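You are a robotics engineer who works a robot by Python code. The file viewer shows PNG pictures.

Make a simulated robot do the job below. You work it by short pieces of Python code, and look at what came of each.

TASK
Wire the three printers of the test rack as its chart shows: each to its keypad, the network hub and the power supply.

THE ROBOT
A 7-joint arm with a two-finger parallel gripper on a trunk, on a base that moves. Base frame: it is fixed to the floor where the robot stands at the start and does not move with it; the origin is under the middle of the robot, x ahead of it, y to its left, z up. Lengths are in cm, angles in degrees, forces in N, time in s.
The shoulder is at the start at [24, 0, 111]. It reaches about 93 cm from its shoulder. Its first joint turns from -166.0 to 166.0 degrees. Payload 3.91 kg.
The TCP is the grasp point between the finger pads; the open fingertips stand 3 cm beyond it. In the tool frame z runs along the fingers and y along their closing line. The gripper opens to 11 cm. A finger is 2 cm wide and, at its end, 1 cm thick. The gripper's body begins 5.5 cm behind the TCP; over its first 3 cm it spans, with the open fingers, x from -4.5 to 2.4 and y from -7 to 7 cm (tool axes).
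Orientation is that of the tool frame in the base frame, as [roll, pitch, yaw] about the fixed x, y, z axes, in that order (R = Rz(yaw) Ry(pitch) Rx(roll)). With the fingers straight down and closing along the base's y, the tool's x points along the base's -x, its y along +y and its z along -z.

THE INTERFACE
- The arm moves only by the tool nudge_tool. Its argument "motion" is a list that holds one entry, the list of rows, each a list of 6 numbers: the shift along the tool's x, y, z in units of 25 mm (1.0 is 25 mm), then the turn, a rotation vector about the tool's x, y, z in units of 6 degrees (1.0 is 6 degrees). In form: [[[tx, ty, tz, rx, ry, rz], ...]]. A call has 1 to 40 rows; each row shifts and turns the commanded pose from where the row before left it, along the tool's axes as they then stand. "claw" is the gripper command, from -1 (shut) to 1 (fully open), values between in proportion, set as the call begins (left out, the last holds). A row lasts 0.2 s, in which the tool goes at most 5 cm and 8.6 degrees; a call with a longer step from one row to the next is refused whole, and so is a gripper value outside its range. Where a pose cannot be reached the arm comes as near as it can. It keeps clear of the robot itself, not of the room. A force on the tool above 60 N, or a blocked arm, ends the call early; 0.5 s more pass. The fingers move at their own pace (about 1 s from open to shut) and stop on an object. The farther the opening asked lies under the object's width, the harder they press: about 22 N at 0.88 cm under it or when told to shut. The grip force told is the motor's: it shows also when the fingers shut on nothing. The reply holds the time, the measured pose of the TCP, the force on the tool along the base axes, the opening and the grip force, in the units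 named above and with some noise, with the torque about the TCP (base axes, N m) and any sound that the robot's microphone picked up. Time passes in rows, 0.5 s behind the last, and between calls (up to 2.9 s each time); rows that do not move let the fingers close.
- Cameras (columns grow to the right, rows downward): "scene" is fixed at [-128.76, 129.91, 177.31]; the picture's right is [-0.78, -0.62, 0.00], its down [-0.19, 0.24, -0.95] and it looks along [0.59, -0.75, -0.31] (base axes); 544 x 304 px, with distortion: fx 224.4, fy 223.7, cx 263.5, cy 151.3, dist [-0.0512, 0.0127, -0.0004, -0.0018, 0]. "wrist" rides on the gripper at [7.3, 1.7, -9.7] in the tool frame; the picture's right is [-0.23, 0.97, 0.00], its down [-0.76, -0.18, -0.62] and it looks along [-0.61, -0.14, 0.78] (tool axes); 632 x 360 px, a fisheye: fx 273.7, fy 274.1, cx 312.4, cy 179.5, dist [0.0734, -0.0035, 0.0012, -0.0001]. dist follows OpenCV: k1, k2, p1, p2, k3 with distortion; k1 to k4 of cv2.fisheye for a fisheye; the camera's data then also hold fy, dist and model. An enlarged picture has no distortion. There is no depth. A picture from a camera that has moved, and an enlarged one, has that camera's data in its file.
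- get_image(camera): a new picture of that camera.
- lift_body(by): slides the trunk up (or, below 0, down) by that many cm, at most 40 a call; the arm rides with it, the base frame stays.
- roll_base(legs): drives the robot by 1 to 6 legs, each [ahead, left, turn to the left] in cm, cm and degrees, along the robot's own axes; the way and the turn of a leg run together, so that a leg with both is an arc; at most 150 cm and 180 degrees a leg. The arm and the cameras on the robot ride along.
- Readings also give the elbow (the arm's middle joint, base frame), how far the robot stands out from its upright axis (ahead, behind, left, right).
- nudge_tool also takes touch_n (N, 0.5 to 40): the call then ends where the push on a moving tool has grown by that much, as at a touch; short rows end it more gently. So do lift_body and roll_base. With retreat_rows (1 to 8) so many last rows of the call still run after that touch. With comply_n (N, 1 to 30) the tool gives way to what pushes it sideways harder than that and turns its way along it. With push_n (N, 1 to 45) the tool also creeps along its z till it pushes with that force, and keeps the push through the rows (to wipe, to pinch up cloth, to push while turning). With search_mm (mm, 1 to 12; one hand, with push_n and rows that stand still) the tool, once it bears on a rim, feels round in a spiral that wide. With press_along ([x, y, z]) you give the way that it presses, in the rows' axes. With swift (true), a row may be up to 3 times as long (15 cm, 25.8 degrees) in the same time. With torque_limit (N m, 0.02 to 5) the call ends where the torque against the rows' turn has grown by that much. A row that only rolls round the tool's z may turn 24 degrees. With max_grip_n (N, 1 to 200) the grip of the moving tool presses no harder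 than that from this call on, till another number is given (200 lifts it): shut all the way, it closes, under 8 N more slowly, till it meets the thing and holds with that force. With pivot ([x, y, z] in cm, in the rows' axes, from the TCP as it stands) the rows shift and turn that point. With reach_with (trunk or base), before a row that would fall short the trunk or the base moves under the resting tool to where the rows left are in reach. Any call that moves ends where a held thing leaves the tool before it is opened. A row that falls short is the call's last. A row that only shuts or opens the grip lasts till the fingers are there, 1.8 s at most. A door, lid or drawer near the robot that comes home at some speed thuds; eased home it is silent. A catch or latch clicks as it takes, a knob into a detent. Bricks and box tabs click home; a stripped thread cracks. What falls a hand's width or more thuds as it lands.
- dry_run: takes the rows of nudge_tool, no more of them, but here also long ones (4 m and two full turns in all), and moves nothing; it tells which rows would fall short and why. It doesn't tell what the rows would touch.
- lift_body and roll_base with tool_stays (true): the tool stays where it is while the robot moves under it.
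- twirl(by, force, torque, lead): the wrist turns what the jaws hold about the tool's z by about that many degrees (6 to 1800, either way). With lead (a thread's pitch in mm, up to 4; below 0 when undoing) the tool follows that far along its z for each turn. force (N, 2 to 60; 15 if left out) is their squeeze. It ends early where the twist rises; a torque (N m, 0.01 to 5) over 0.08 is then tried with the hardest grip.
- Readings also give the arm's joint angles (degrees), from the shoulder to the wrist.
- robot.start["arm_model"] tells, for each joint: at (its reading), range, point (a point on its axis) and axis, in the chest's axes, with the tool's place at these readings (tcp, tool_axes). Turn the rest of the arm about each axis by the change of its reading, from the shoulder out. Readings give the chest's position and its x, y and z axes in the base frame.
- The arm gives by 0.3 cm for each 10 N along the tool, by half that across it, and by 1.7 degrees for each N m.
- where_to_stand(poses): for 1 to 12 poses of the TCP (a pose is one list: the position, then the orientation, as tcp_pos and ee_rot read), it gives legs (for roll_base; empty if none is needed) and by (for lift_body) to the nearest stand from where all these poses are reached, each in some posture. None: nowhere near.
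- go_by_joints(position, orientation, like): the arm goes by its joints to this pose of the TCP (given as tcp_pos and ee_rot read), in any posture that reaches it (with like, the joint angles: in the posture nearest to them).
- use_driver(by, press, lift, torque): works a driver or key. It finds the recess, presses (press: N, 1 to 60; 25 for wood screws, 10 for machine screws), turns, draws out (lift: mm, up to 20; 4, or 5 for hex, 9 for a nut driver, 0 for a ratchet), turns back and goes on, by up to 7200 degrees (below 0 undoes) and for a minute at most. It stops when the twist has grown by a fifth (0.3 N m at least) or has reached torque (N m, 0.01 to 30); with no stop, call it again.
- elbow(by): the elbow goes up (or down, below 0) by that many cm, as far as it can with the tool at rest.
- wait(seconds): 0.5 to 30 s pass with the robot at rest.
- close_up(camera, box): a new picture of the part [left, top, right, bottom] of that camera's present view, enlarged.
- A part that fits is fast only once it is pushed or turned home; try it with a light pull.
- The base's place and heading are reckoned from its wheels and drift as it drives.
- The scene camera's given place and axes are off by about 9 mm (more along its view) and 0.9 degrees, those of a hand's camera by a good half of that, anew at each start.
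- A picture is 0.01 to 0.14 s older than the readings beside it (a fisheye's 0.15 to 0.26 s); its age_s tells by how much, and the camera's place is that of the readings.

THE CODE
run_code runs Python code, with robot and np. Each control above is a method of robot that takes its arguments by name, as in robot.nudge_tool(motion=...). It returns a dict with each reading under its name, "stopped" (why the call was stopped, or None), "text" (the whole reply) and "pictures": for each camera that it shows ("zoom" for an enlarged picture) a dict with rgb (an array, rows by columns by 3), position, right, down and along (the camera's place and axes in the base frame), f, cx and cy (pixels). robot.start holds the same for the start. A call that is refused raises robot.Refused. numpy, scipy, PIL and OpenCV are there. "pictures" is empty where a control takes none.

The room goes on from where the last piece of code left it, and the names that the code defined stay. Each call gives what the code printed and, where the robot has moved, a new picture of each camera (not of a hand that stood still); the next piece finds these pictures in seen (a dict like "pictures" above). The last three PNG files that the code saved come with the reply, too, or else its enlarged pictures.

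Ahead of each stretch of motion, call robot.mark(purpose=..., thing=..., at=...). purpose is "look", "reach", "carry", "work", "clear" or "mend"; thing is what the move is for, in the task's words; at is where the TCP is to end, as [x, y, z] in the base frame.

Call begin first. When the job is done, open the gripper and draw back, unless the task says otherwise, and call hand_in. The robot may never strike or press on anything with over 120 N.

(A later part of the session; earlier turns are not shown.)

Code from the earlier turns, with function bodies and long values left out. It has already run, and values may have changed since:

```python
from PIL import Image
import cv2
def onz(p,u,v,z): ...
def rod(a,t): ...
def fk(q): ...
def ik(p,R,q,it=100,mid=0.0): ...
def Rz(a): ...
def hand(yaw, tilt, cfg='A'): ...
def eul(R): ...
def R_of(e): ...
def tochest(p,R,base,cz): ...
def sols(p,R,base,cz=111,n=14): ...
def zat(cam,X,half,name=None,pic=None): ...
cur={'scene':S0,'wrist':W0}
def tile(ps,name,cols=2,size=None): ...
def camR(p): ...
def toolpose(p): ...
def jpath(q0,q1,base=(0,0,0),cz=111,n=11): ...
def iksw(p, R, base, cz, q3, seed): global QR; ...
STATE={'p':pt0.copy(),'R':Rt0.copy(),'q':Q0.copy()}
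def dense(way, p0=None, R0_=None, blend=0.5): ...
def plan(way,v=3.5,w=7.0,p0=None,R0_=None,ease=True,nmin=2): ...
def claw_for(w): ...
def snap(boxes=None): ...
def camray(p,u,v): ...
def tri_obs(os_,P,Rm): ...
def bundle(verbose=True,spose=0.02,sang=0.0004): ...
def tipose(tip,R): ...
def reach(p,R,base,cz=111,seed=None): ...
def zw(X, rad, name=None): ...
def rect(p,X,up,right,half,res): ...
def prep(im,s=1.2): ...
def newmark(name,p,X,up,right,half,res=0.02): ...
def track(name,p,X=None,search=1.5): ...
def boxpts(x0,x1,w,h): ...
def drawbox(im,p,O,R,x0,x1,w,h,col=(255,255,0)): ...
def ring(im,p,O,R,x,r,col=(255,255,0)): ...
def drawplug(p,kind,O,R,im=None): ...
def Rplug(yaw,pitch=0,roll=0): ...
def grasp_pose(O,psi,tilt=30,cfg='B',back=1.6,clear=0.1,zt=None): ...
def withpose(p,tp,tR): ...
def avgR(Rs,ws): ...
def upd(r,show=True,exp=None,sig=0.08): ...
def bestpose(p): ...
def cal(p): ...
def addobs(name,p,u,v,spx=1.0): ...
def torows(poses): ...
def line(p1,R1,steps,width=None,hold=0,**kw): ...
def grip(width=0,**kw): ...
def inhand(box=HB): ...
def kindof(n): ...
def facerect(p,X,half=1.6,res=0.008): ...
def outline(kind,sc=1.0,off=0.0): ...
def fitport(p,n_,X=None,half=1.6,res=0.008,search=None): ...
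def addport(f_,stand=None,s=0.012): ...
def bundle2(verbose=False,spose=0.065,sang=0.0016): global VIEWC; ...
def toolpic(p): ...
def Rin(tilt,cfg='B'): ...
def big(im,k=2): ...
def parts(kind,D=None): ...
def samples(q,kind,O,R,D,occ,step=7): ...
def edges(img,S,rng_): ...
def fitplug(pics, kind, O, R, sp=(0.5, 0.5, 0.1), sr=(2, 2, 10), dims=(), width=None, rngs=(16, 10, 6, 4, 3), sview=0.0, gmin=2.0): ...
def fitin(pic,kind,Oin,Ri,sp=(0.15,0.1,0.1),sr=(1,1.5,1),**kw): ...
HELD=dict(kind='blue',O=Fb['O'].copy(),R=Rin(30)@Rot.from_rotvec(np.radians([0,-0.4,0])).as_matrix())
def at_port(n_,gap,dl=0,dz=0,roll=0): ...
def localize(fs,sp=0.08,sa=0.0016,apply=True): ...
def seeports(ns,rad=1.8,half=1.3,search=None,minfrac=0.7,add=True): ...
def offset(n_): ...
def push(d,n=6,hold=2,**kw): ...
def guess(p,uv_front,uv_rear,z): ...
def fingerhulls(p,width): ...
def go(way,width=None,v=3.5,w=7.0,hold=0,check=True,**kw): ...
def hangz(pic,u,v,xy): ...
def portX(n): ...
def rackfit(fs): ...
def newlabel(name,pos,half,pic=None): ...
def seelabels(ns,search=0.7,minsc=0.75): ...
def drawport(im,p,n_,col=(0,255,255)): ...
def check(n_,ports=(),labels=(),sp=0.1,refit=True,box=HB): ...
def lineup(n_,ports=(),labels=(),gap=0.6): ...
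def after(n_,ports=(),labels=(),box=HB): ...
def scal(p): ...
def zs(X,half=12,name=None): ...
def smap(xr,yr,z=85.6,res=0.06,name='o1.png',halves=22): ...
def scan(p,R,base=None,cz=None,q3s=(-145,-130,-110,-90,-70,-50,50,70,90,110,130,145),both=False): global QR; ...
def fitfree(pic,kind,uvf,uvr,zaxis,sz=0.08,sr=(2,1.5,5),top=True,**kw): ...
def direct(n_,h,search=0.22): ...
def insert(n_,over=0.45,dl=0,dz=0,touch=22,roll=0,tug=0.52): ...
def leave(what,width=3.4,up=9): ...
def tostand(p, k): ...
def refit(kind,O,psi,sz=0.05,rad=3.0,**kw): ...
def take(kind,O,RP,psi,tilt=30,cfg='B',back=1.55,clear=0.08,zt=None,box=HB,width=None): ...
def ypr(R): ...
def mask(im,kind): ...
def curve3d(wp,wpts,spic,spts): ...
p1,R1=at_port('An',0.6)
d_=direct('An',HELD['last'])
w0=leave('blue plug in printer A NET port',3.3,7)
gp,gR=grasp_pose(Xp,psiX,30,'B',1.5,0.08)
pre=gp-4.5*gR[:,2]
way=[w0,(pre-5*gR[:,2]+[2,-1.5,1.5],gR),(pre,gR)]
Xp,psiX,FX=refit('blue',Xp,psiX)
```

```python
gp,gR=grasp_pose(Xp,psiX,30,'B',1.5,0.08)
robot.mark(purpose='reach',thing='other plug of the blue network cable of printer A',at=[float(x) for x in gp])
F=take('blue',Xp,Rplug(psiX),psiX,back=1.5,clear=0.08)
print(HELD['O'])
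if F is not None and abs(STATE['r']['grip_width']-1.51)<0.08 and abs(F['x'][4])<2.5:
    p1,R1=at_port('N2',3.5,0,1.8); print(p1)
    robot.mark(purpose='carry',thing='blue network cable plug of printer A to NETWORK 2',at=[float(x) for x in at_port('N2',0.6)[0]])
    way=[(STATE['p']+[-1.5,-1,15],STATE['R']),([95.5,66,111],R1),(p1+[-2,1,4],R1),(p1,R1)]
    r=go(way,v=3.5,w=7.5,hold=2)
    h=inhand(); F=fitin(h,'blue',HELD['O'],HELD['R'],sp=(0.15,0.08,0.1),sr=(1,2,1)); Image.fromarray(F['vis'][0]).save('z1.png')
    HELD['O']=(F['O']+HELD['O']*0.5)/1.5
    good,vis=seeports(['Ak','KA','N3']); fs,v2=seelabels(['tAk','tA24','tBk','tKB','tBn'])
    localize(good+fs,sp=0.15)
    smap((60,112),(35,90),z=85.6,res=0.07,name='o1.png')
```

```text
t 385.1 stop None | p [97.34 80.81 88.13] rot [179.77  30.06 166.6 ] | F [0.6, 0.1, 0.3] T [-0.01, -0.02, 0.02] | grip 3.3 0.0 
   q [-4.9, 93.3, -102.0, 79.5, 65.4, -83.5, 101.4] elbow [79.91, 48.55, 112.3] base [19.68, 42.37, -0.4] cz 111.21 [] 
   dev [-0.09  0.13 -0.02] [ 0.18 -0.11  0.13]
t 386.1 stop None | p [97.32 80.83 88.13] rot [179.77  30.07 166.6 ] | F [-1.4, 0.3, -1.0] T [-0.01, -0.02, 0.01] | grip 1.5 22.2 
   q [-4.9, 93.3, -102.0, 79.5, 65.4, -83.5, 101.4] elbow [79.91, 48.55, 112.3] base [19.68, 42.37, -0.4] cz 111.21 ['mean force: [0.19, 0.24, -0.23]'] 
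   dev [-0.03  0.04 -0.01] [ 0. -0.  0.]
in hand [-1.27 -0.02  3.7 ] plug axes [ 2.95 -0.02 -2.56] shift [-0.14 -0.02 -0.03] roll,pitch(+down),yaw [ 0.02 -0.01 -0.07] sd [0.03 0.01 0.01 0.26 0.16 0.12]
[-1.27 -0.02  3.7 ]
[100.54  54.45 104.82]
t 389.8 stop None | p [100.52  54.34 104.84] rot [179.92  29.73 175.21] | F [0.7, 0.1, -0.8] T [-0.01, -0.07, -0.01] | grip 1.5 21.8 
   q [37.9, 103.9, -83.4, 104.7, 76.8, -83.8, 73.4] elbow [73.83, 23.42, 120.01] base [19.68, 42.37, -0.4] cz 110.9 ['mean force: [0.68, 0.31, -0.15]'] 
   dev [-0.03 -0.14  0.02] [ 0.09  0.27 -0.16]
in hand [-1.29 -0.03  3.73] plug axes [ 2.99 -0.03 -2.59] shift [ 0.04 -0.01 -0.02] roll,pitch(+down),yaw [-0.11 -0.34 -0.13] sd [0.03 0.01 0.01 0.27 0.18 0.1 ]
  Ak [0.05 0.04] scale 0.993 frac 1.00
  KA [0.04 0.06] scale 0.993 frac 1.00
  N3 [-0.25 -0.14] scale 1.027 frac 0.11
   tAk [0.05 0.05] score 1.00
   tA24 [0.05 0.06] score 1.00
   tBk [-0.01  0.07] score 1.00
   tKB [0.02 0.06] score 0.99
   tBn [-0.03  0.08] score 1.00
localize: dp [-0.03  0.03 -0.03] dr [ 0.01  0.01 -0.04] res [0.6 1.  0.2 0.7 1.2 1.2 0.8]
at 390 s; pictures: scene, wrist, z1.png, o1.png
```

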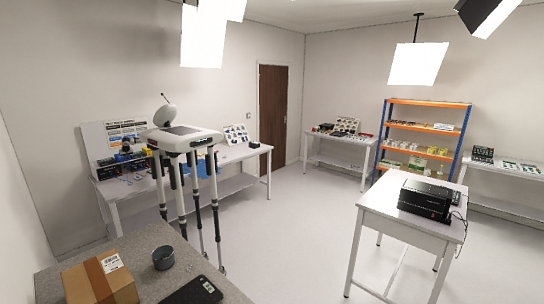

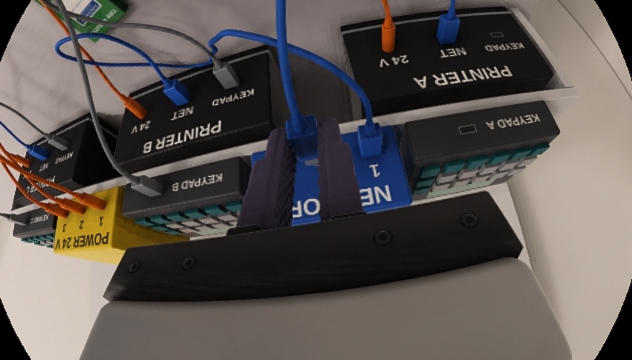

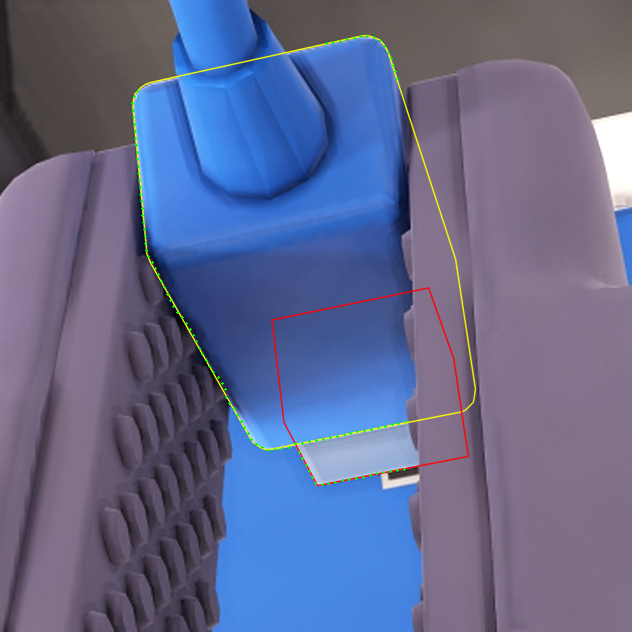

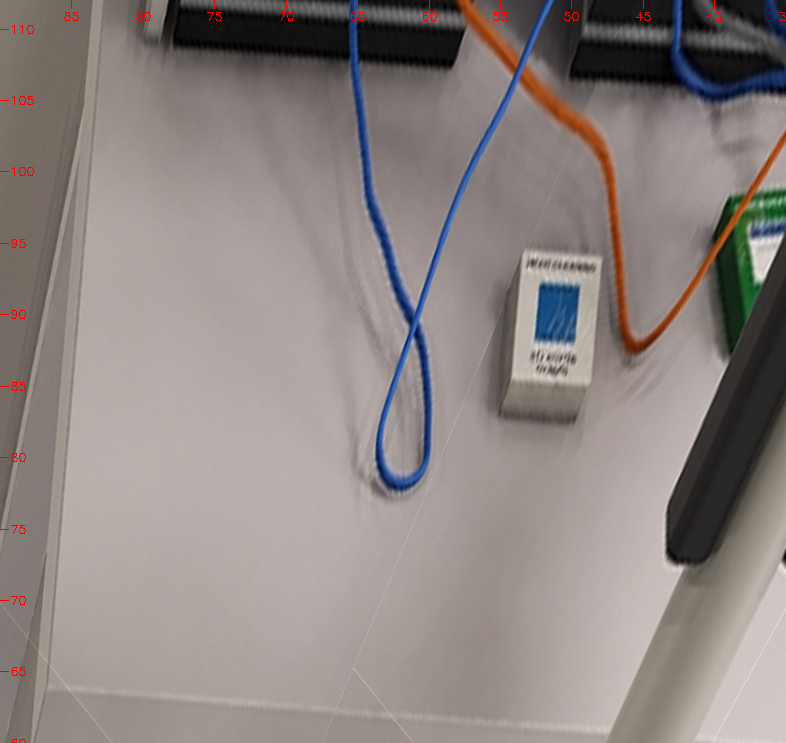

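```python
p1,R1=at_port('N2',0.6); pa,_=at_port('N2',1.8,0,0.3)
r=go([(pa,R1),(p1,R1)],v=2.0,hold=2)
check('N2',['KA','Ak'],['tKB','tBk','tA24']); d_=direct('N2',HELD['last'])
```

```text
t 391.0 stop None | p [103.52  54.13 103.  ] rot [-179.96   30.03  175.46] | F [0.8, 0.6, -0.4] T [0.0, -0.01, 0.0] | grip 1.5 22.1 
   q [35.9, 101.7, -85.4, 99.7, 74.2, -81.8, 70.3] elbow [74.76, 24.18, 118.18] base [19.68, 42.37, -0.4] cz 110.9 ['mean force: [0.37, -0.06, -0.17]'] 
   dev [ 0.14 -0.12 -0.05] [-0.03 -0.03  0.03]
  KA [0.21 0.02] scale 0.977 frac 1.00
  Ak [0.31 0.09] scale 0.978 frac 1.00
   tKB [ 0.05 -0.  ] score 1.00
   tBk [0.04 0.02] score 0.99
   tA24 [0.17 0.06] score 0.99
localize: dp [-0.12  0.12  0.07] dr [ 0.02 -0.02  0.11] res [1.2 0.9 0.8 1.6 0.3]
in hand [-1.27 -0.03  3.69] plug axes [ 2.95 -0.03 -2.56] shift [-0.02  0.    0.02] roll,pitch(+down),yaw [-0.1  -0.18 -0.1 ] sd [0.02 0.01 0.01 0.25 0.16 0.12]
nose - port (in,left,up) [-0.63  0.04  0.05] angles [-0.01 -0.23  0.14]
direct: port is left 0.025 up 0.015 of the model; points 17, seen 1.00
at 391 s; pictures: scene, wrist, z1.png
```

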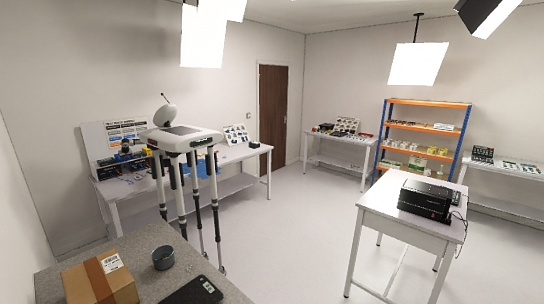

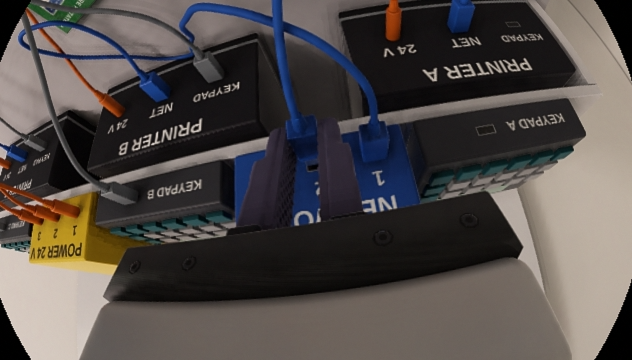

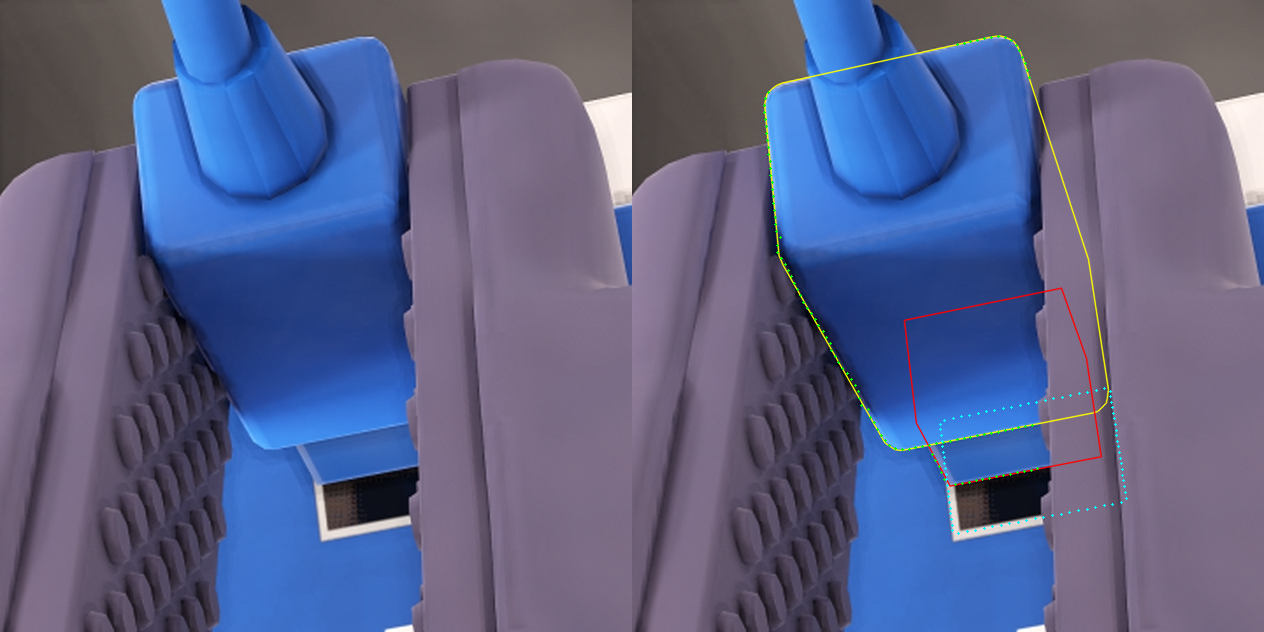

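```python
r=insert('N2',dl=d_[0],dz=d_[1],over=0.52,touch=24,tug=0.58); after('N2',['KA'],['tKB','tBk','tA24'])
smap((45,112),(-50,35),z=85.6,res=0.08,name='o1.png')
```

```text
nose - port (in,left,up) [-0.63  0.04  0.05] angles [-0.01 -0.23  0.14]
t 394.4 stop None | p [105.48  54.   103.05] rot [-179.73   29.16  175.43] | F [-12.5, -1.8, -2.7] T [0.0, 0.33, -0.09] | grip 1.5 21.6 
   q [33.8, 101.6, -86.2, 94.5, 75.1, -81.2, 67.3] elbow [75.16, 25.19, 118.55] base [19.67, 42.37, -0.4] cz 110.97 ['mean force: [-12.16, -2.01, -2.42]', 'heard: snap'] 
   dev None None
nose - port (in,left,up) [ 1.42 -0.07 -0.03] angles [-0.24  0.66 -0.11]
t 395.3 stop None | p [105.51  54.03 102.92] rot [-179.98   30.01  175.36] | F [3.7, -0.5, -2.4] T [0.02, 0.02, -0.01] | grip 1.5 22.2 
   q [34.4, 101.5, -86.1, 95.6, 74.2, -80.8, 67.9] elbow [75.19, 25.0, 118.37] base [19.69, 42.37, -0.4] cz 110.98 ['mean force: [2.0, 0.25, -2.27]'] 
   dev None None
  KA [ 0.12 -0.  ] scale 0.987 frac 1.00
   tKB [-0.05 -0.  ] score 0.98
   tBk [-0.09  0.1 ] score 0.98
   tA24 [0.11 0.08] score 0.99
localize: dp [-0.1   0.06  0.08] dr [-0.02  0.16 -0.04] res [0.2 0.7 1.6 0.9]
in hand [-1.28 -0.02  3.71] plug axes [ 2.96 -0.02 -2.58] shift [ 0.02  0.01 -0.01] roll,pitch(+down),yaw [0.19 0.07 0.21] sd [0.03 0.01 0.01 0.28 0.29 0.14]
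body front - port [ 0.11  0.03 -0.04]
at 395 s; pictures: scene, wrist, z1.png, o1.png
```

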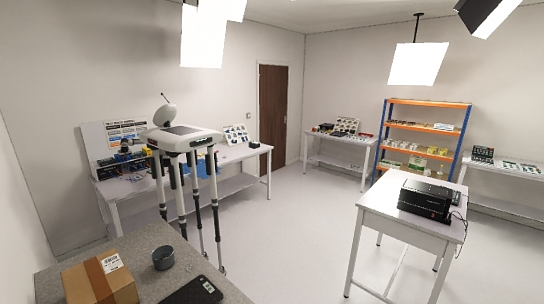

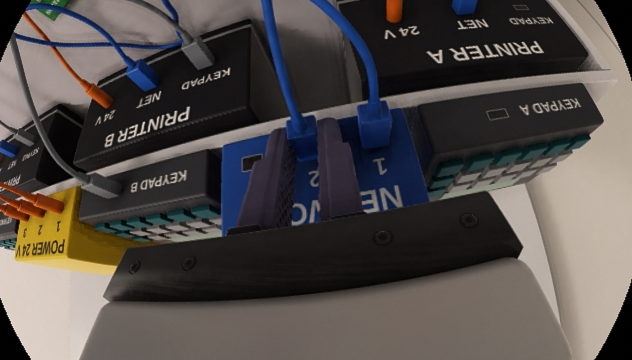

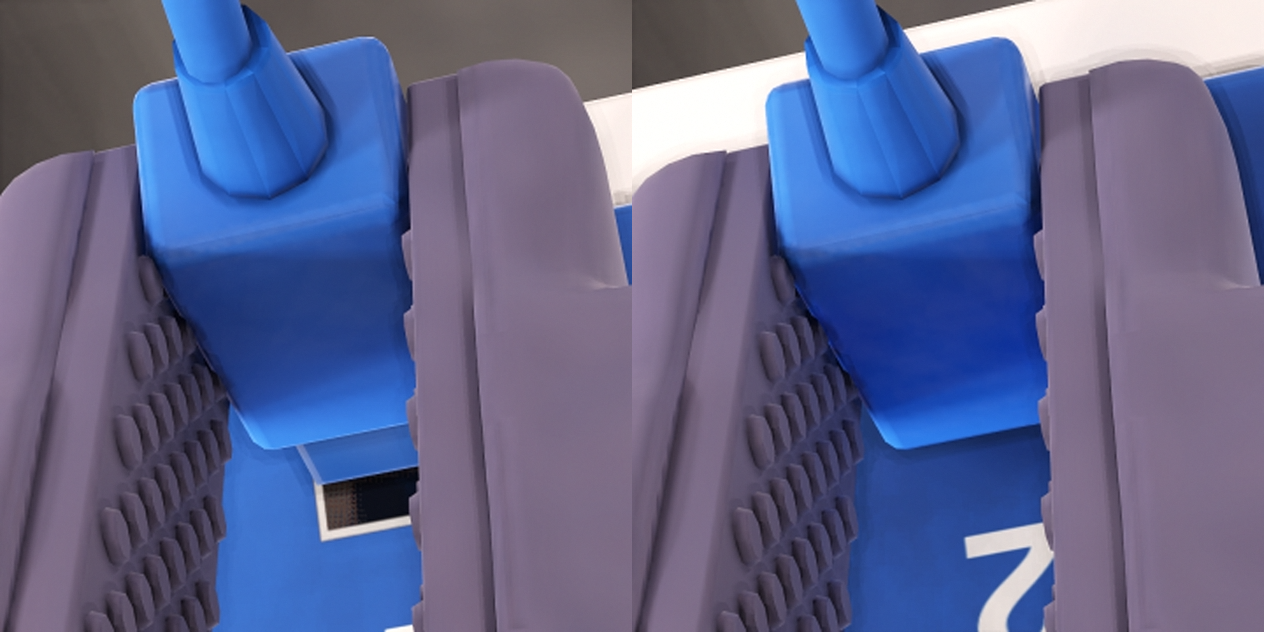

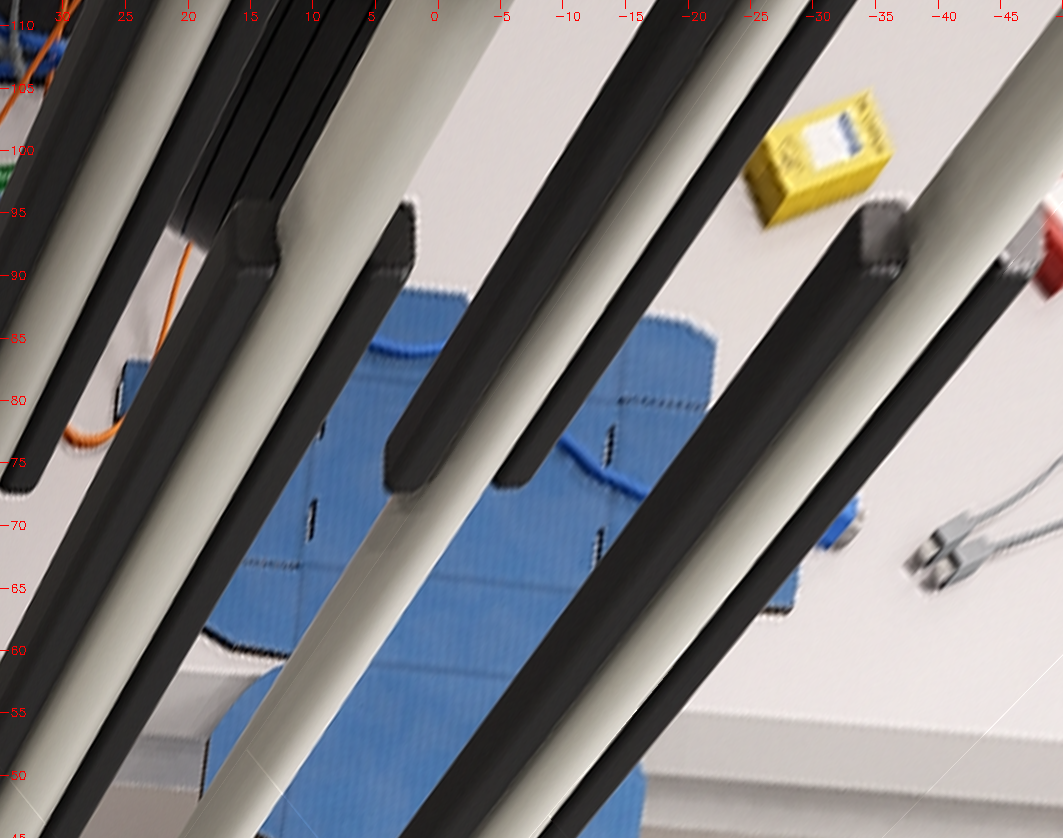

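```python
gb,gRb=grasp_pose([69.5,-31,85.6],-110,30,'B',1.5,0.08)
gg,gRg=grasp_pose([71.2,-38.6,85.45],115,30,'B',1.5,0.05)
pn,Rn=at_port('N3',-1.3); pk,Rk=at_port('Ak',-1.3)
Q3=(-130,-110,-90,-70,-50)
for b in [STATE['base'],[13,15,-0.4],[13,8,-0.4],[13,0,-0.4]]:
    print('== base',b)
    for nm,(p,R) in dict(blue3=(gb,gRb),N3=(pn,Rn),grey3=(gg,gRg)).items():
        print(nm); scan(p,R,base=np.array(b),q3s=Q3)
for b in [[13,45,-0.4],[13,55,-0.4],[19,45,-0.4]]:
    print('== base',b); scan(pk,Rk,base=np.array(b),q3s=Q3)
print(STATE['r']['text'])
```

```text
== base [19.69 42.37 -0.4 ]
blue3
   [  82.  102. -130.   51.   95.  -61.   80.] elbow [ 51.   7. 117.]
   [  87.   95. -110.   51.   76.  -70.   80.] elbow [ 49.   6. 113.]
   [ 89.  85. -90.  51.  57. -78.  76.] elbow [ 48.   6. 108.]
   [ 87.  76. -70.  51.  38. -85.  69.] elbow [ 49.   7. 103.]
   [ 82.  68. -50.  51.  20. -90.  62.] elbow [ 51.   8. 100.]
N3
   [ 40. 106. -90.  97.  79. -74.  66.] elbow [ 72.  23. 121.]
   [ 36.  84. -70.  98.  60. -96.  58.] elbow [ 75.  24. 108.]
   [  26.   67.  -50.   98.   39. -111.   45.] elbow [76. 30. 99.]
grey3
== base [13, 15, -0.4]
blue3
   [  79.  122. -130.  104.   89.  -64.  128.] elbow [ 46. -16. 128.]
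   [  90.  105. -110.  104.   75.  -84.  125.] elbow [ 40. -20. 119.]
   [  94.   81.  -90.  104.   54. -106.  115.] elbow [ 38. -21. 105.]
N3
   [ -15.  114. -130.   47.  109.  -65.   61.] elbow [ 69.  26. 124.]
   [ -10.  107. -110.   47.   90.  -73.   62.] elbow [ 71.  24. 120.]
   [ -9.  99. -90.  47.  71. -81.  61.] elbow [ 72.  24. 117.]
   [-10.  90. -70.  47.  51. -89.  57.] elbow [ 72.  24. 112.]
   [-15.  83. -50.  47.  31. -94.  50.] elbow [ 71.  26. 109.]
grey3
== base [13, 8, -0.4]
blue3
   [  87.  107. -110.  113.   77.  -86.  136.] elbow [ 42. -27. 120.]
   [  92.   78.  -90.  113.   55. -113.  124.] elbow [ 39. -28. 104.]
N3
grey3
   [  69.   97. -130.   35.  139. -103. -157.] elbow [ 52. -25. 113.]
   [  72.   92. -110.   35.  121. -107. -153.] elbow [ 51. -25. 111.]
   [  73.   86.  -90.   35.  102. -113. -151.] elbow [ 51. -26. 108.]
== base [13, 0, -0.4]
blue3
   [  82.  109. -110.  121.   80.  -89.  148.] elbow [ 45. -34. 122.]
N3
grey3
   [  76.  107. -130.   65.  144.  -88. -145.] elbow [ 48. -34. 120.]
   [  82.   97. -110.   65.  126.  -97. -137.] elbow [ 45. -35. 114.]
   [  84.   85.  -90.   65.  107. -108. -131.] elbow [ 44. -36. 108.]
== base [13, 45, -0.4]
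   [  -6.  108. -130.   56.  101.  -55.   66.] elbow [ 72.  51. 120.]
   [  -1.  100. -110.   56.   82.  -65.   66.] elbow [ 73.  48. 116.]
   [  1.  89. -90.  56.  63. -75.  63.] elbow [ 73.  47. 111.]
   [ -1.  79. -70.  56.  45. -83.  57.] elbow [ 73.  48. 105.]
   [ -6.  70. -50.  56.  26. -89.  49.] elbow [ 71.  51. 101.]
== base [13, 55, -0.4]
   [   7.  114. -130.   70.   99.  -49.   66.] elbow [ 71.  53. 123.]
   [  14.  103. -110.   70.   81.  -61.   66.] elbow [ 72.  49. 118.]
   [ 16.  89. -90.  70.  63. -75.  62.] elbow [ 73.  48. 111.]
   [ 14.  76. -70.  70.  45. -86.  54.] elbow [ 72.  49. 103.]
   [  7.  65. -50.  70.  27. -93.  44.] elbow [71. 53. 98.]
== base [19, 45, -0.4]
   [  -2.  115. -130.   75.   96.  -53.   80.] elbow [ 77.  48. 124.]
   [   5.  104. -110.   75.   79.  -67.   79.] elbow [ 78.  45. 118.]
   [  8.  89. -90.  75.  61. -81.  74.] elbow [ 79.  43. 110.]
   [  5.  75. -70.  75.  42. -92.  64.] elbow [ 78.  45. 103.]
   [ -2.  63. -50.  75.  23. -99.  53.] elbow [76. 48. 97.]
time_s: 395.3
tcp_pos: [105.49, 54.03, 102.89]
ee_rot: [-179.9, 30.0, 175.3]
ft_force: [3.7, -0.5, -2.4]
mean force: [2.0, 0.25, -2.27]
ft_torque: [0.02, 0.02, -0.01]
grip_width: 1.5
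grasp_force: 22.2
joint angles: [34.4, 101.5, -86.1, 95.6, 74.2, -80.8, 67.9]
elbow: [75.19, 25.0, 118.37]
joints allow a turn about the tool's z of: [130.0, -240.0]
trunk travel left (down, up): [-62.5, 5.8]
robot x, y, heading: [19.69, 42.37, -0.4]
stands out: [87.7, 34.0, 34.0, 34.0]
chest position: [34.15, 42.05, 110.98]
chest axes: [[1.0, -0.0037, -0.0004], [0.0037, 1.0, -0.0001], [0.0004, 0.0001, 1.0]]
at 395 s; pictures: none, as the robot has not moved
```

```python
w0=leave('blue plug in NETWORK 2',2.9,8)
robot.mark(purpose='reach',thing='free plug of the blue network cable of printer C',at=[float(x) for x in gb])
way=[w0,([90,40,118],hand(-15,30,'B')),([79,10,116],hand(-48,32,'B'))]
r=go(way,width=3.3,v=4.2,w=7.5,hold=1)
W29=cur['wrist']; Image.fromarray(cv2.resize(W29['rgb'],None,fx=2,fy=2,interpolation=cv2.INTER_CUBIC)).save('o1.png')
V29=zw(np.array([90,15,90.]),17,'z2.png')
```

```text
t 396.1 stop None | p [105.37  54.06 103.06] rot [179.98  30.02 175.48] | F [0.2, -0.2, 0.6] T [-0.01, -0.01, -0.03] | grip 2.91 0.2 
   q [34.4, 101.5, -86.0, 95.8, 74.3, -80.9, 68.0] elbow [75.19, 25.0, 118.37] base [19.67, 42.37, -0.4] cz 111.0 ['mean force: [1.76, 0.24, -1.37]'] 
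   dev [-0.1  -0.1   0.19] [ 0.05 -0.18  0.18]
t 400.0 stop None | p [ 78.9   10.08 116.07] rot [-179.8    31.94  131.9 ] | F [-0.2, 0.8, 0.1] T [0.03, 0.0, 0.0] | grip 3.32 0.1 
   q [102.2, 103.1, -60.3, 118.3, 86.4, -96.8, 65.2] elbow [39.7, 7.54, 120.51] base [19.68, 42.37, -0.4] cz 110.78 [] 
   dev [-0.12  0.1   0.09] [-0.07  0.16 -0.21]
at 400 s; pictures: scene, wrist, o1.png, z2.png
```

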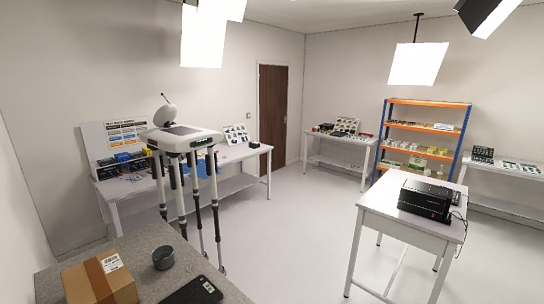

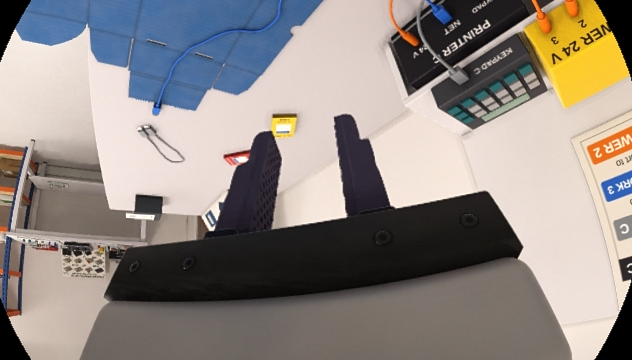

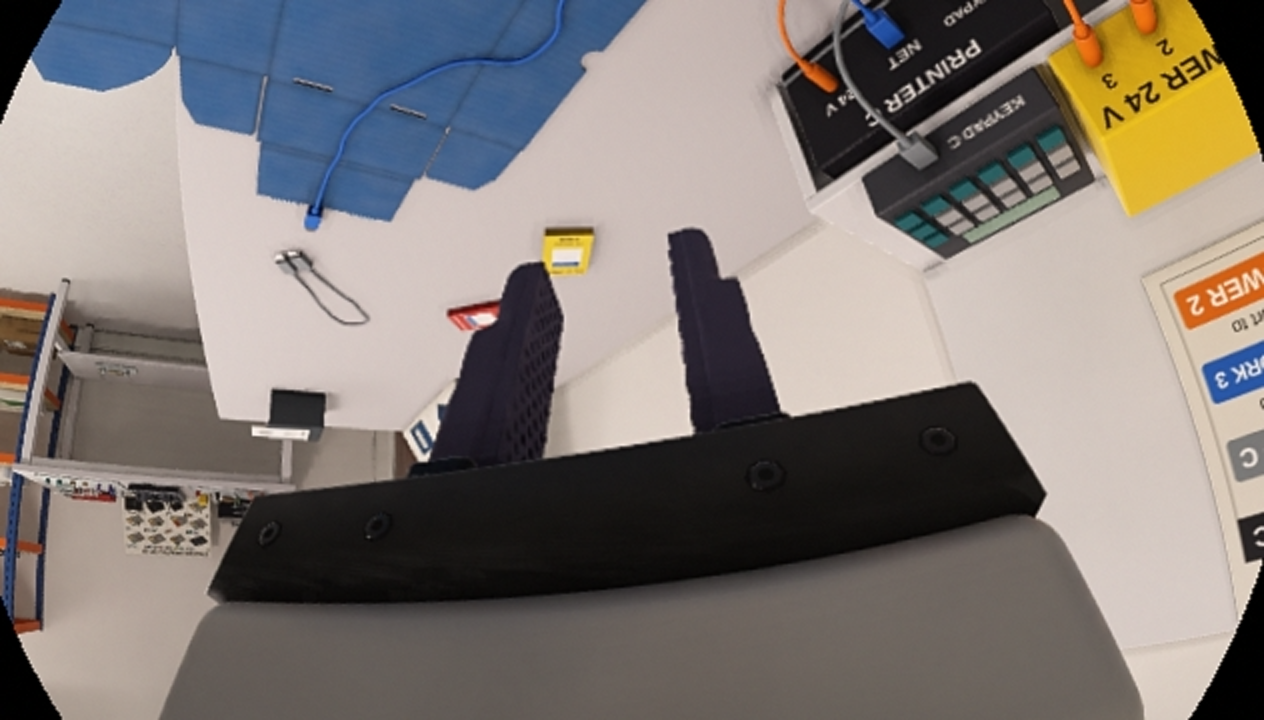

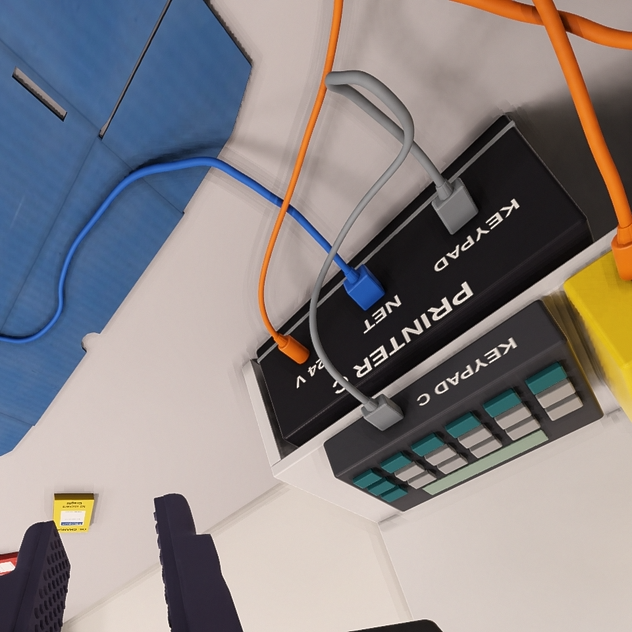

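```python
V30=zw(np.array([70,-34,85.5]),9,'z1.png')
V31=zw(np.array([69.5,-30,85.5]),3.5,'z2.png')
```

```text
at 400 s; pictures: z1.png, z2.png
```

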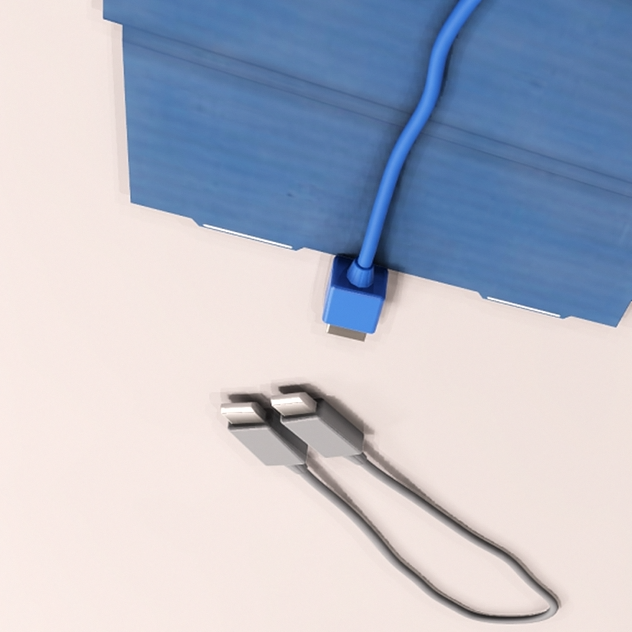

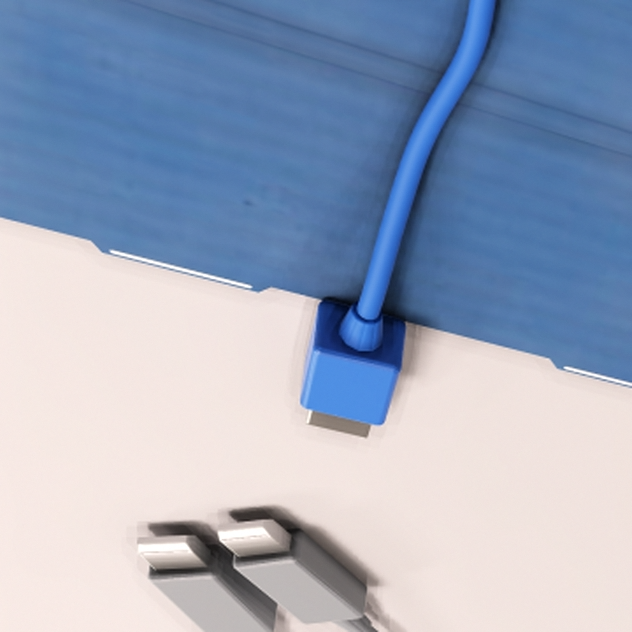

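```python
Xp,psiX,FX=fitfree(V31,'blue',(343,416),(357,362),85.75,sz=0.15,sr=(2,8,6))
print(onz(cal(V31),200,272,85.3),onz(cal(V31),500,345,85.3))
im1=FX['vis'][0]
V32=zw(np.array([70,-40,85.5]),5,'z2.png')
for uv in [(243,428),(285,465),(298,418),(340,456)]: print(uv,onz(cal(V30),*uv,85.95))
```

```text
len 2.13 O [ 69.82 -32.26  85.67] psi -95.9 roll,pitch(+down) [0.62 7.36] sd [0.19 0.01 0.12 0.7  0.47 0.3 ]
[ 67.26 -29.47  85.3 ] [ 72.66 -29.89  85.3 ]
(243, 428) [ 66.38 -40.91  85.95]
(285, 465) [ 67.66 -43.37  85.95]
(298, 418) [ 68.17 -39.52  85.95]
(340, 456) [ 69.53 -41.99  85.95]
at 400 s; pictures: z1.png, z2.png
```

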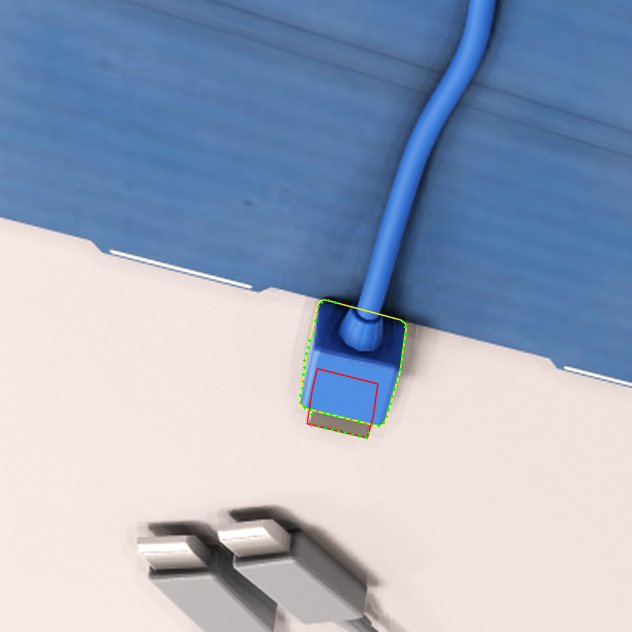

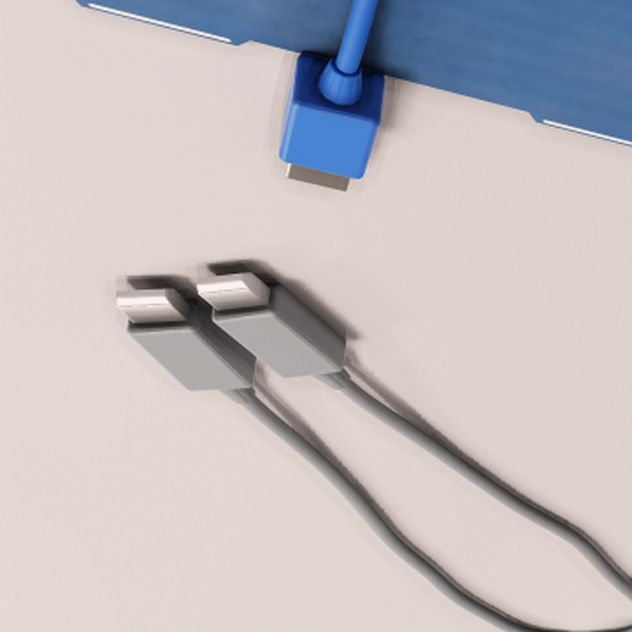

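```python
def gpose(O,psi,pitch,back=1.5,dz=0.0):
    R=Rplug(psi,-pitch)@hand(0,30,'B'); T=np.array(O)+Rplug(psi,-pitch)@[-back,0,dz]; return tipose(T,R),R
gp,gR=gpose(Xp,psiX,7.4); pre=gp-4.5*gR[:,2]; print(gp,gR[:,2],eul(gR))
robot.mark(purpose='reach',thing='free plug of the blue network cable of printer C',at=[float(x) for x in gp])
way=[(pre-11*gR[:,2]+[1,5,2],hand(-85,25,'B')),(pre,gR)]
r=go(way,v=4.0,w=7.5,hold=2)
V33=zw(Xp+[0,1.2,0],3.5,'z2.png')
F=fitplug([cal(V33)],'blue',Xp,Rplug(psiX,-7.4),sp=(0.4,0.4,0.1),sr=(1.5,3,4),width=3.3,rngs=(30,22,16,10,6,4,3))
print(F['O'],F['x'][:6],F['sd'][:6]); tile(F['vis'],'z1.png',1)
```

```text
[ 70.09 -29.64  88.63] [-0.04 -0.38 -0.92] [-180.     22.6    84.12]
t 403.6 stop None | p [ 70.29 -27.96  92.8 ] rot [-179.69   22.65   84.21] | F [-0.5, -0.1, 0.2] T [-0.03, 0.02, 0.02] | grip 3.32 0.1 
   q [92.3, 88.6, -84.0, 52.3, 66.3, -81.4, 56.3] elbow [45.96, 5.92, 109.77] base [19.68, 42.37, -0.4] cz 110.09 ['mean force: [-0.23, -0.55, -0.22]'] 
   dev [ 0.02 -0.06  0.02] [-0.02  0.29 -0.03]
[ 69.71 -32.26  85.45] [ 0.03 -0.11 -0.21 -0.06 -0.45 -0.47] [0.04 0.01 0.03 0.36 0.3  0.14]
at 404 s; pictures: scene, wrist, z2.png, z1.png
```

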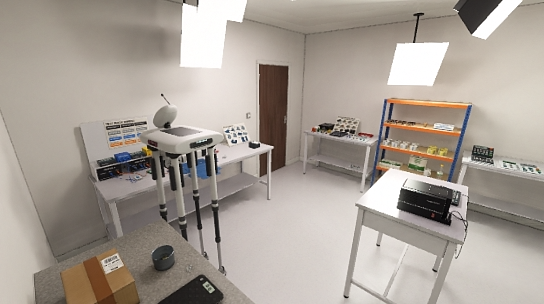

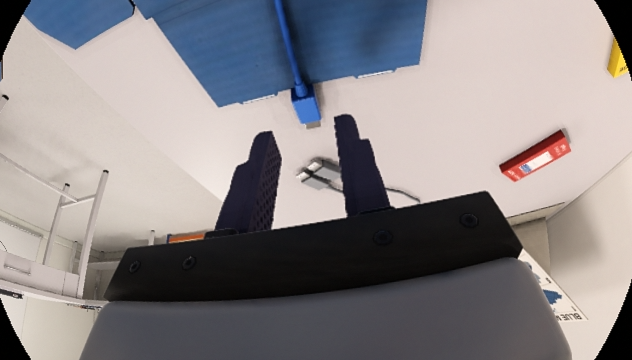

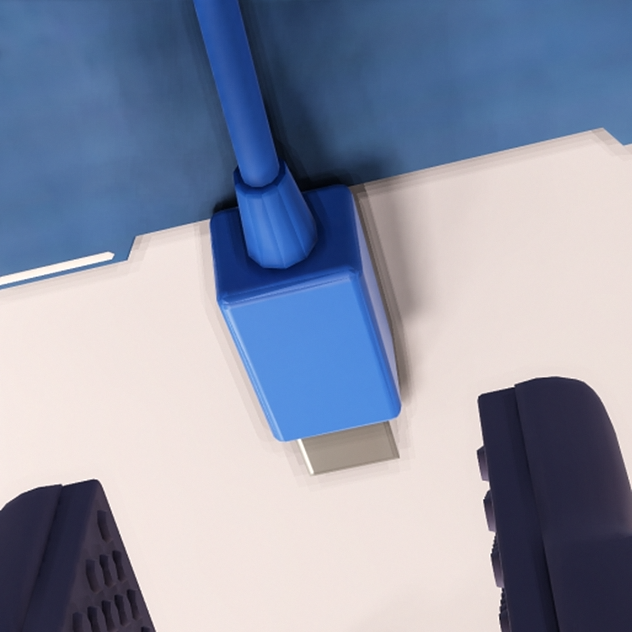

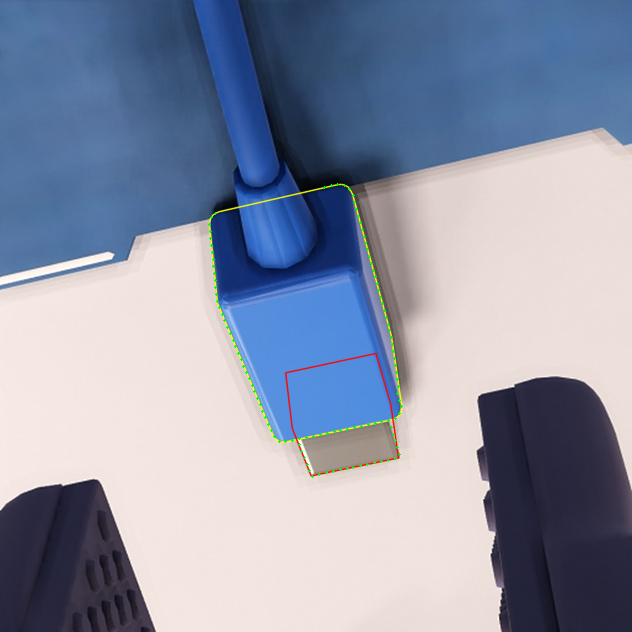

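```python
V34=zw(np.array([68,-41.5,85.4]),4,'z2.png')
Xp=F['O']; psiX=psiX+F['x'][5]; pit=7.4+F['x'][4]
gp,gR=gpose(Xp,psiX,pit,1.5,-0.02)
robot.mark(purpose='reach',thing='free plug of the blue network cable of printer C',at=[float(x) for x in gp])
r=line(gp,gR,[4,7,8,8,7,5,3,1.5,0.8,0.5],hold=1,touch_n=4)
if not r['stopped']:
    r=grip(0)
    Oi=STATE['R'].T@(Xp-STATE['p']); Oi[1]=0
    h=inhand(); F=fitin(h,'blue',Oi,Rin(30),sp=(0.2,0.1,0.12),sr=(1,3,1))
    HELD.update(kind='blue',O=F['O'],R=Rin(30),pic=h,tilt=30,cfg='B'); Image.fromarray(F['vis'][0]).save('z1.png')
```

```text
t 406.4 stop None | p [ 70.01 -29.53  88.48] rot [179.86  22.91  83.53] | F [-0.3, -0.6, 0.5] T [-0.01, 0.02, 0.04] | grip 3.32 0.0 
   q [89.9, 85.1, -84.2, 46.2, 64.1, -76.8, 54.2] elbow [47.66, 5.89, 107.46] base [19.68, 42.37, -0.4] cz 110.09 [] 
   dev [-0.    0.12  0.17] [ 0.12 -0.15 -0.06]
t 407.2 stop None | p [ 70.01 -29.51  88.5 ] rot [179.86  22.9   83.53] | F [0.1, -0.7, -0.1] T [0.04, 0.01, 0.01] | grip 1.51 22.3 
   q [89.9, 85.1, -84.2, 46.2, 64.1, -76.8, 54.2] elbow [47.66, 5.89, 107.46] base [19.68, 42.37, -0.4] cz 110.09 ['mean force: [-0.25, 0.5, 0.15]'] 
   dev [0.   0.05 0.05] [ 0. -0. -0.]
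in hand [-1.4   0.01  3.87] plug axes [ 3.15  0.01 -2.65] shift [0.03 0.01 0.04] roll,pitch(+down),yaw [-0.04 -0.25  0.68] sd [0.03 0.01 0.01 0.26 0.17 0.09]
at 407 s; pictures: scene, wrist, z2.png, z1.png
```

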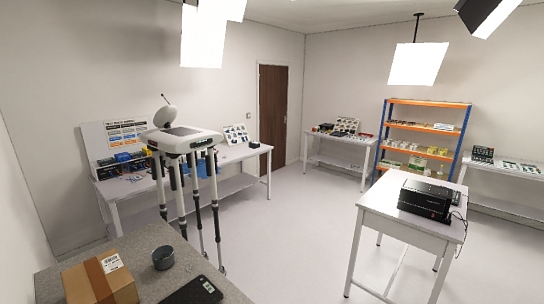

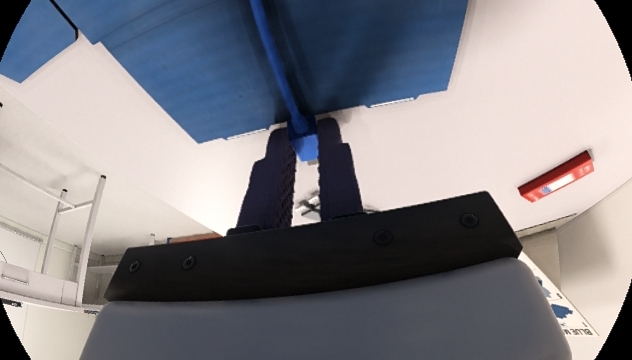

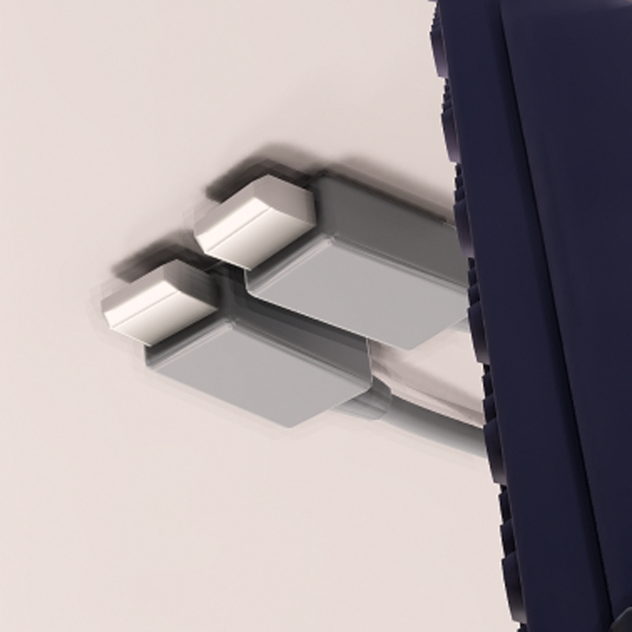

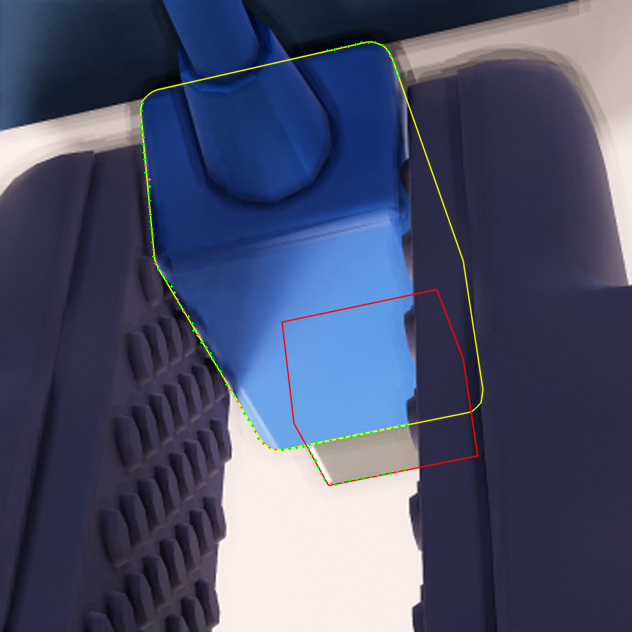

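```python
p1,R1=at_port('N3',3.5,0,1.8); print(p1)
robot.mark(purpose='carry',thing='blue network cable plug of printer C to NETWORK 3',at=[float(x) for x in at_port('N3',0.6)[0]])
way=[(STATE['p']+[1.5,4,16],hand(-92,26,'B')),([79,-2,124],hand(-60,30,'B')),([88,24,128],hand(-22,30,'B')),([94,44,117],hand(-6,30,'B'))]
r=go(way,v=4.0,w=7.5,hold=2)
V35=zw(np.array([95,25,95.]),20,'z1.png')
zs(np.array([95,42,98.]),25,'z2.png')
```

```text
[100.04  50.65 104.91]
t 413.3 stop None | p [ 93.79  44.15 116.73] rot [-179.57   30.22  174.35] | F [-0.2, -0.1, -0.9] T [-0.03, 0.01, 0.03] | grip 1.51 22.3 
   q [56.2, 109.5, -65.3, 111.9, 89.9, -92.2, 65.1] elbow [65.29, 15.98, 124.31] base [19.68, 42.37, -0.4] cz 110.83 ['mean force: [0.12, 0.45, -0.08]'] 
   dev [-0.21  0.15 -0.27] [-0.39 -0.19  0.13]
at 413 s; pictures: scene, wrist, z1.png, z2.png
```

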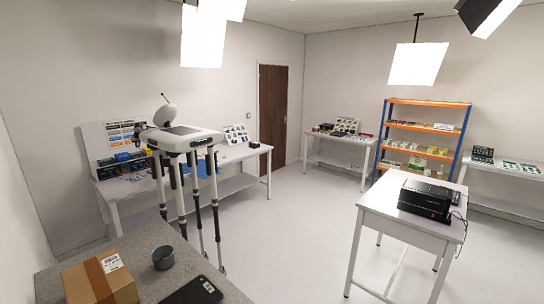

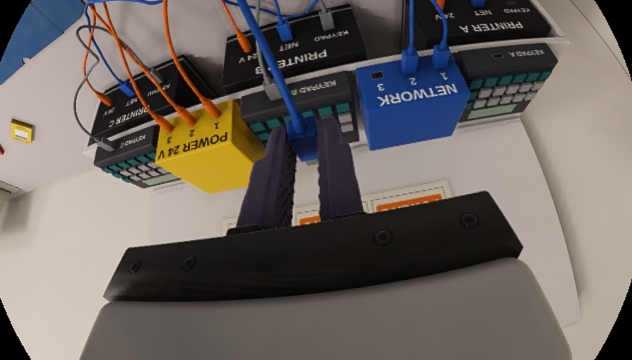

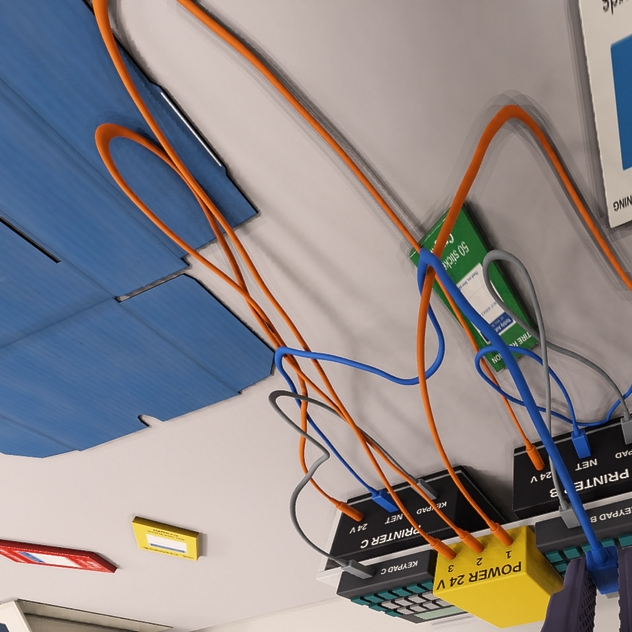

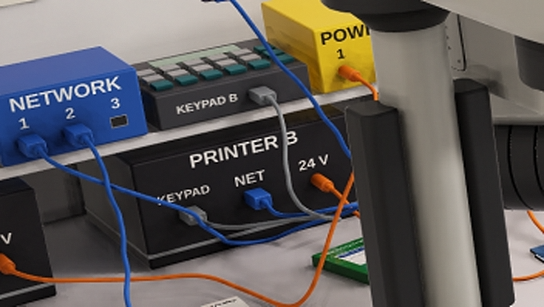

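```python
h=inhand(); F=fitin(h,'blue',HELD['O'],HELD['R'],sp=(0.15,0.08,0.1),sr=(1,2,1))
HELD['O']=(F['O']+HELD['O']*0.5)/1.5
good,vis=seeports(['N3','KA','Ak'],add=False); fs,v2=seelabels(['tAk','tBk','tKB','tBn'])
localize(good+fs,sp=0.2)
p1,R1=at_port('N3',0.9); pa,_=at_port('N3',4.0,0,1.5)
r=go([(pa,R1),(p1,R1)],v=2.8,hold=2)
check('N3',['KA'],['tKB','tBk','tA24','tBn']); d_=direct('N3',HELD['last'])
```

```text
in hand [-1.41 -0.01  3.88] plug axes [ 3.16 -0.01 -2.65] shift [ 0.01 -0.02 -0.01] roll,pitch(+down),yaw [-0.07 -0.29  0.28] sd [0.03 0.01 0.02 0.29 0.19 0.14]
  N3 [ 0.04 -0.16] scale 0.984 frac 1.00
  KA [ 0.01 -0.2 ] scale 0.994 frac 1.00
  Ak [ 0.02 -0.25] scale 0.997 frac 1.00
   tAk [ 0.02 -0.23] score 1.00
   tBk [ 0.04 -0.16] score 0.99
   tKB [ 0.07 -0.15] score 0.99
   tBn [ 0.04 -0.14] score 1.00
localize: dp [0.01 0.04 0.15] dr [ 0.06 -0.01 -0.06] res [0.1 0.4 0.6 0.2 0.9 1.3 0.6]
t 415.8 stop None | p [102.62  50.48 103.16] rot [179.73  30.01 175.44] | F [0.0, 0.8, -0.4] T [0.0, 0.0, -0.02] | grip 1.51 21.9 
   q [41.8, 101.1, -84.4, 103.5, 74.5, -80.9, 68.4] elbow [72.7, 21.06, 118.31] base [19.68, 42.37, -0.4] cz 111.2 ['mean force: [-0.18, -0.22, -0.55]'] 
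   dev [-0.    0.03  0.06] [ 0.23 -0.03  0.17]
  KA [0.07 0.08] scale 0.987 frac 1.00
   tKB [0.01 0.09] score 0.98
   tBk [-0.02  0.14] score 0.90
   tA24 [0.09 0.11] score 0.87
   tBn [-0.05  0.14] score 1.00
localize: dp [-0.06  0.04 -0.05] dr [ 0.    0.06 -0.05] res [0.4 1.4 1.3 1.1 0.6]
in hand [-1.41 -0.03  3.86] plug axes [ 3.15 -0.03 -2.64] shift [-0.01 -0.02  0.01] roll,pitch(+down),yaw [-0.16 -0.46 -0.05] sd [0.03 0.01 0.01 0.27 0.17 0.11]
nose - port (in,left,up) [-0.98  0.06  0.02] angles [ 0.23 -0.41  0.12]
direct: port is left 0.005 up 0.005 of the model; points 20, seen 1.00
at 416 s; pictures: scene, wrist, z1.png
```

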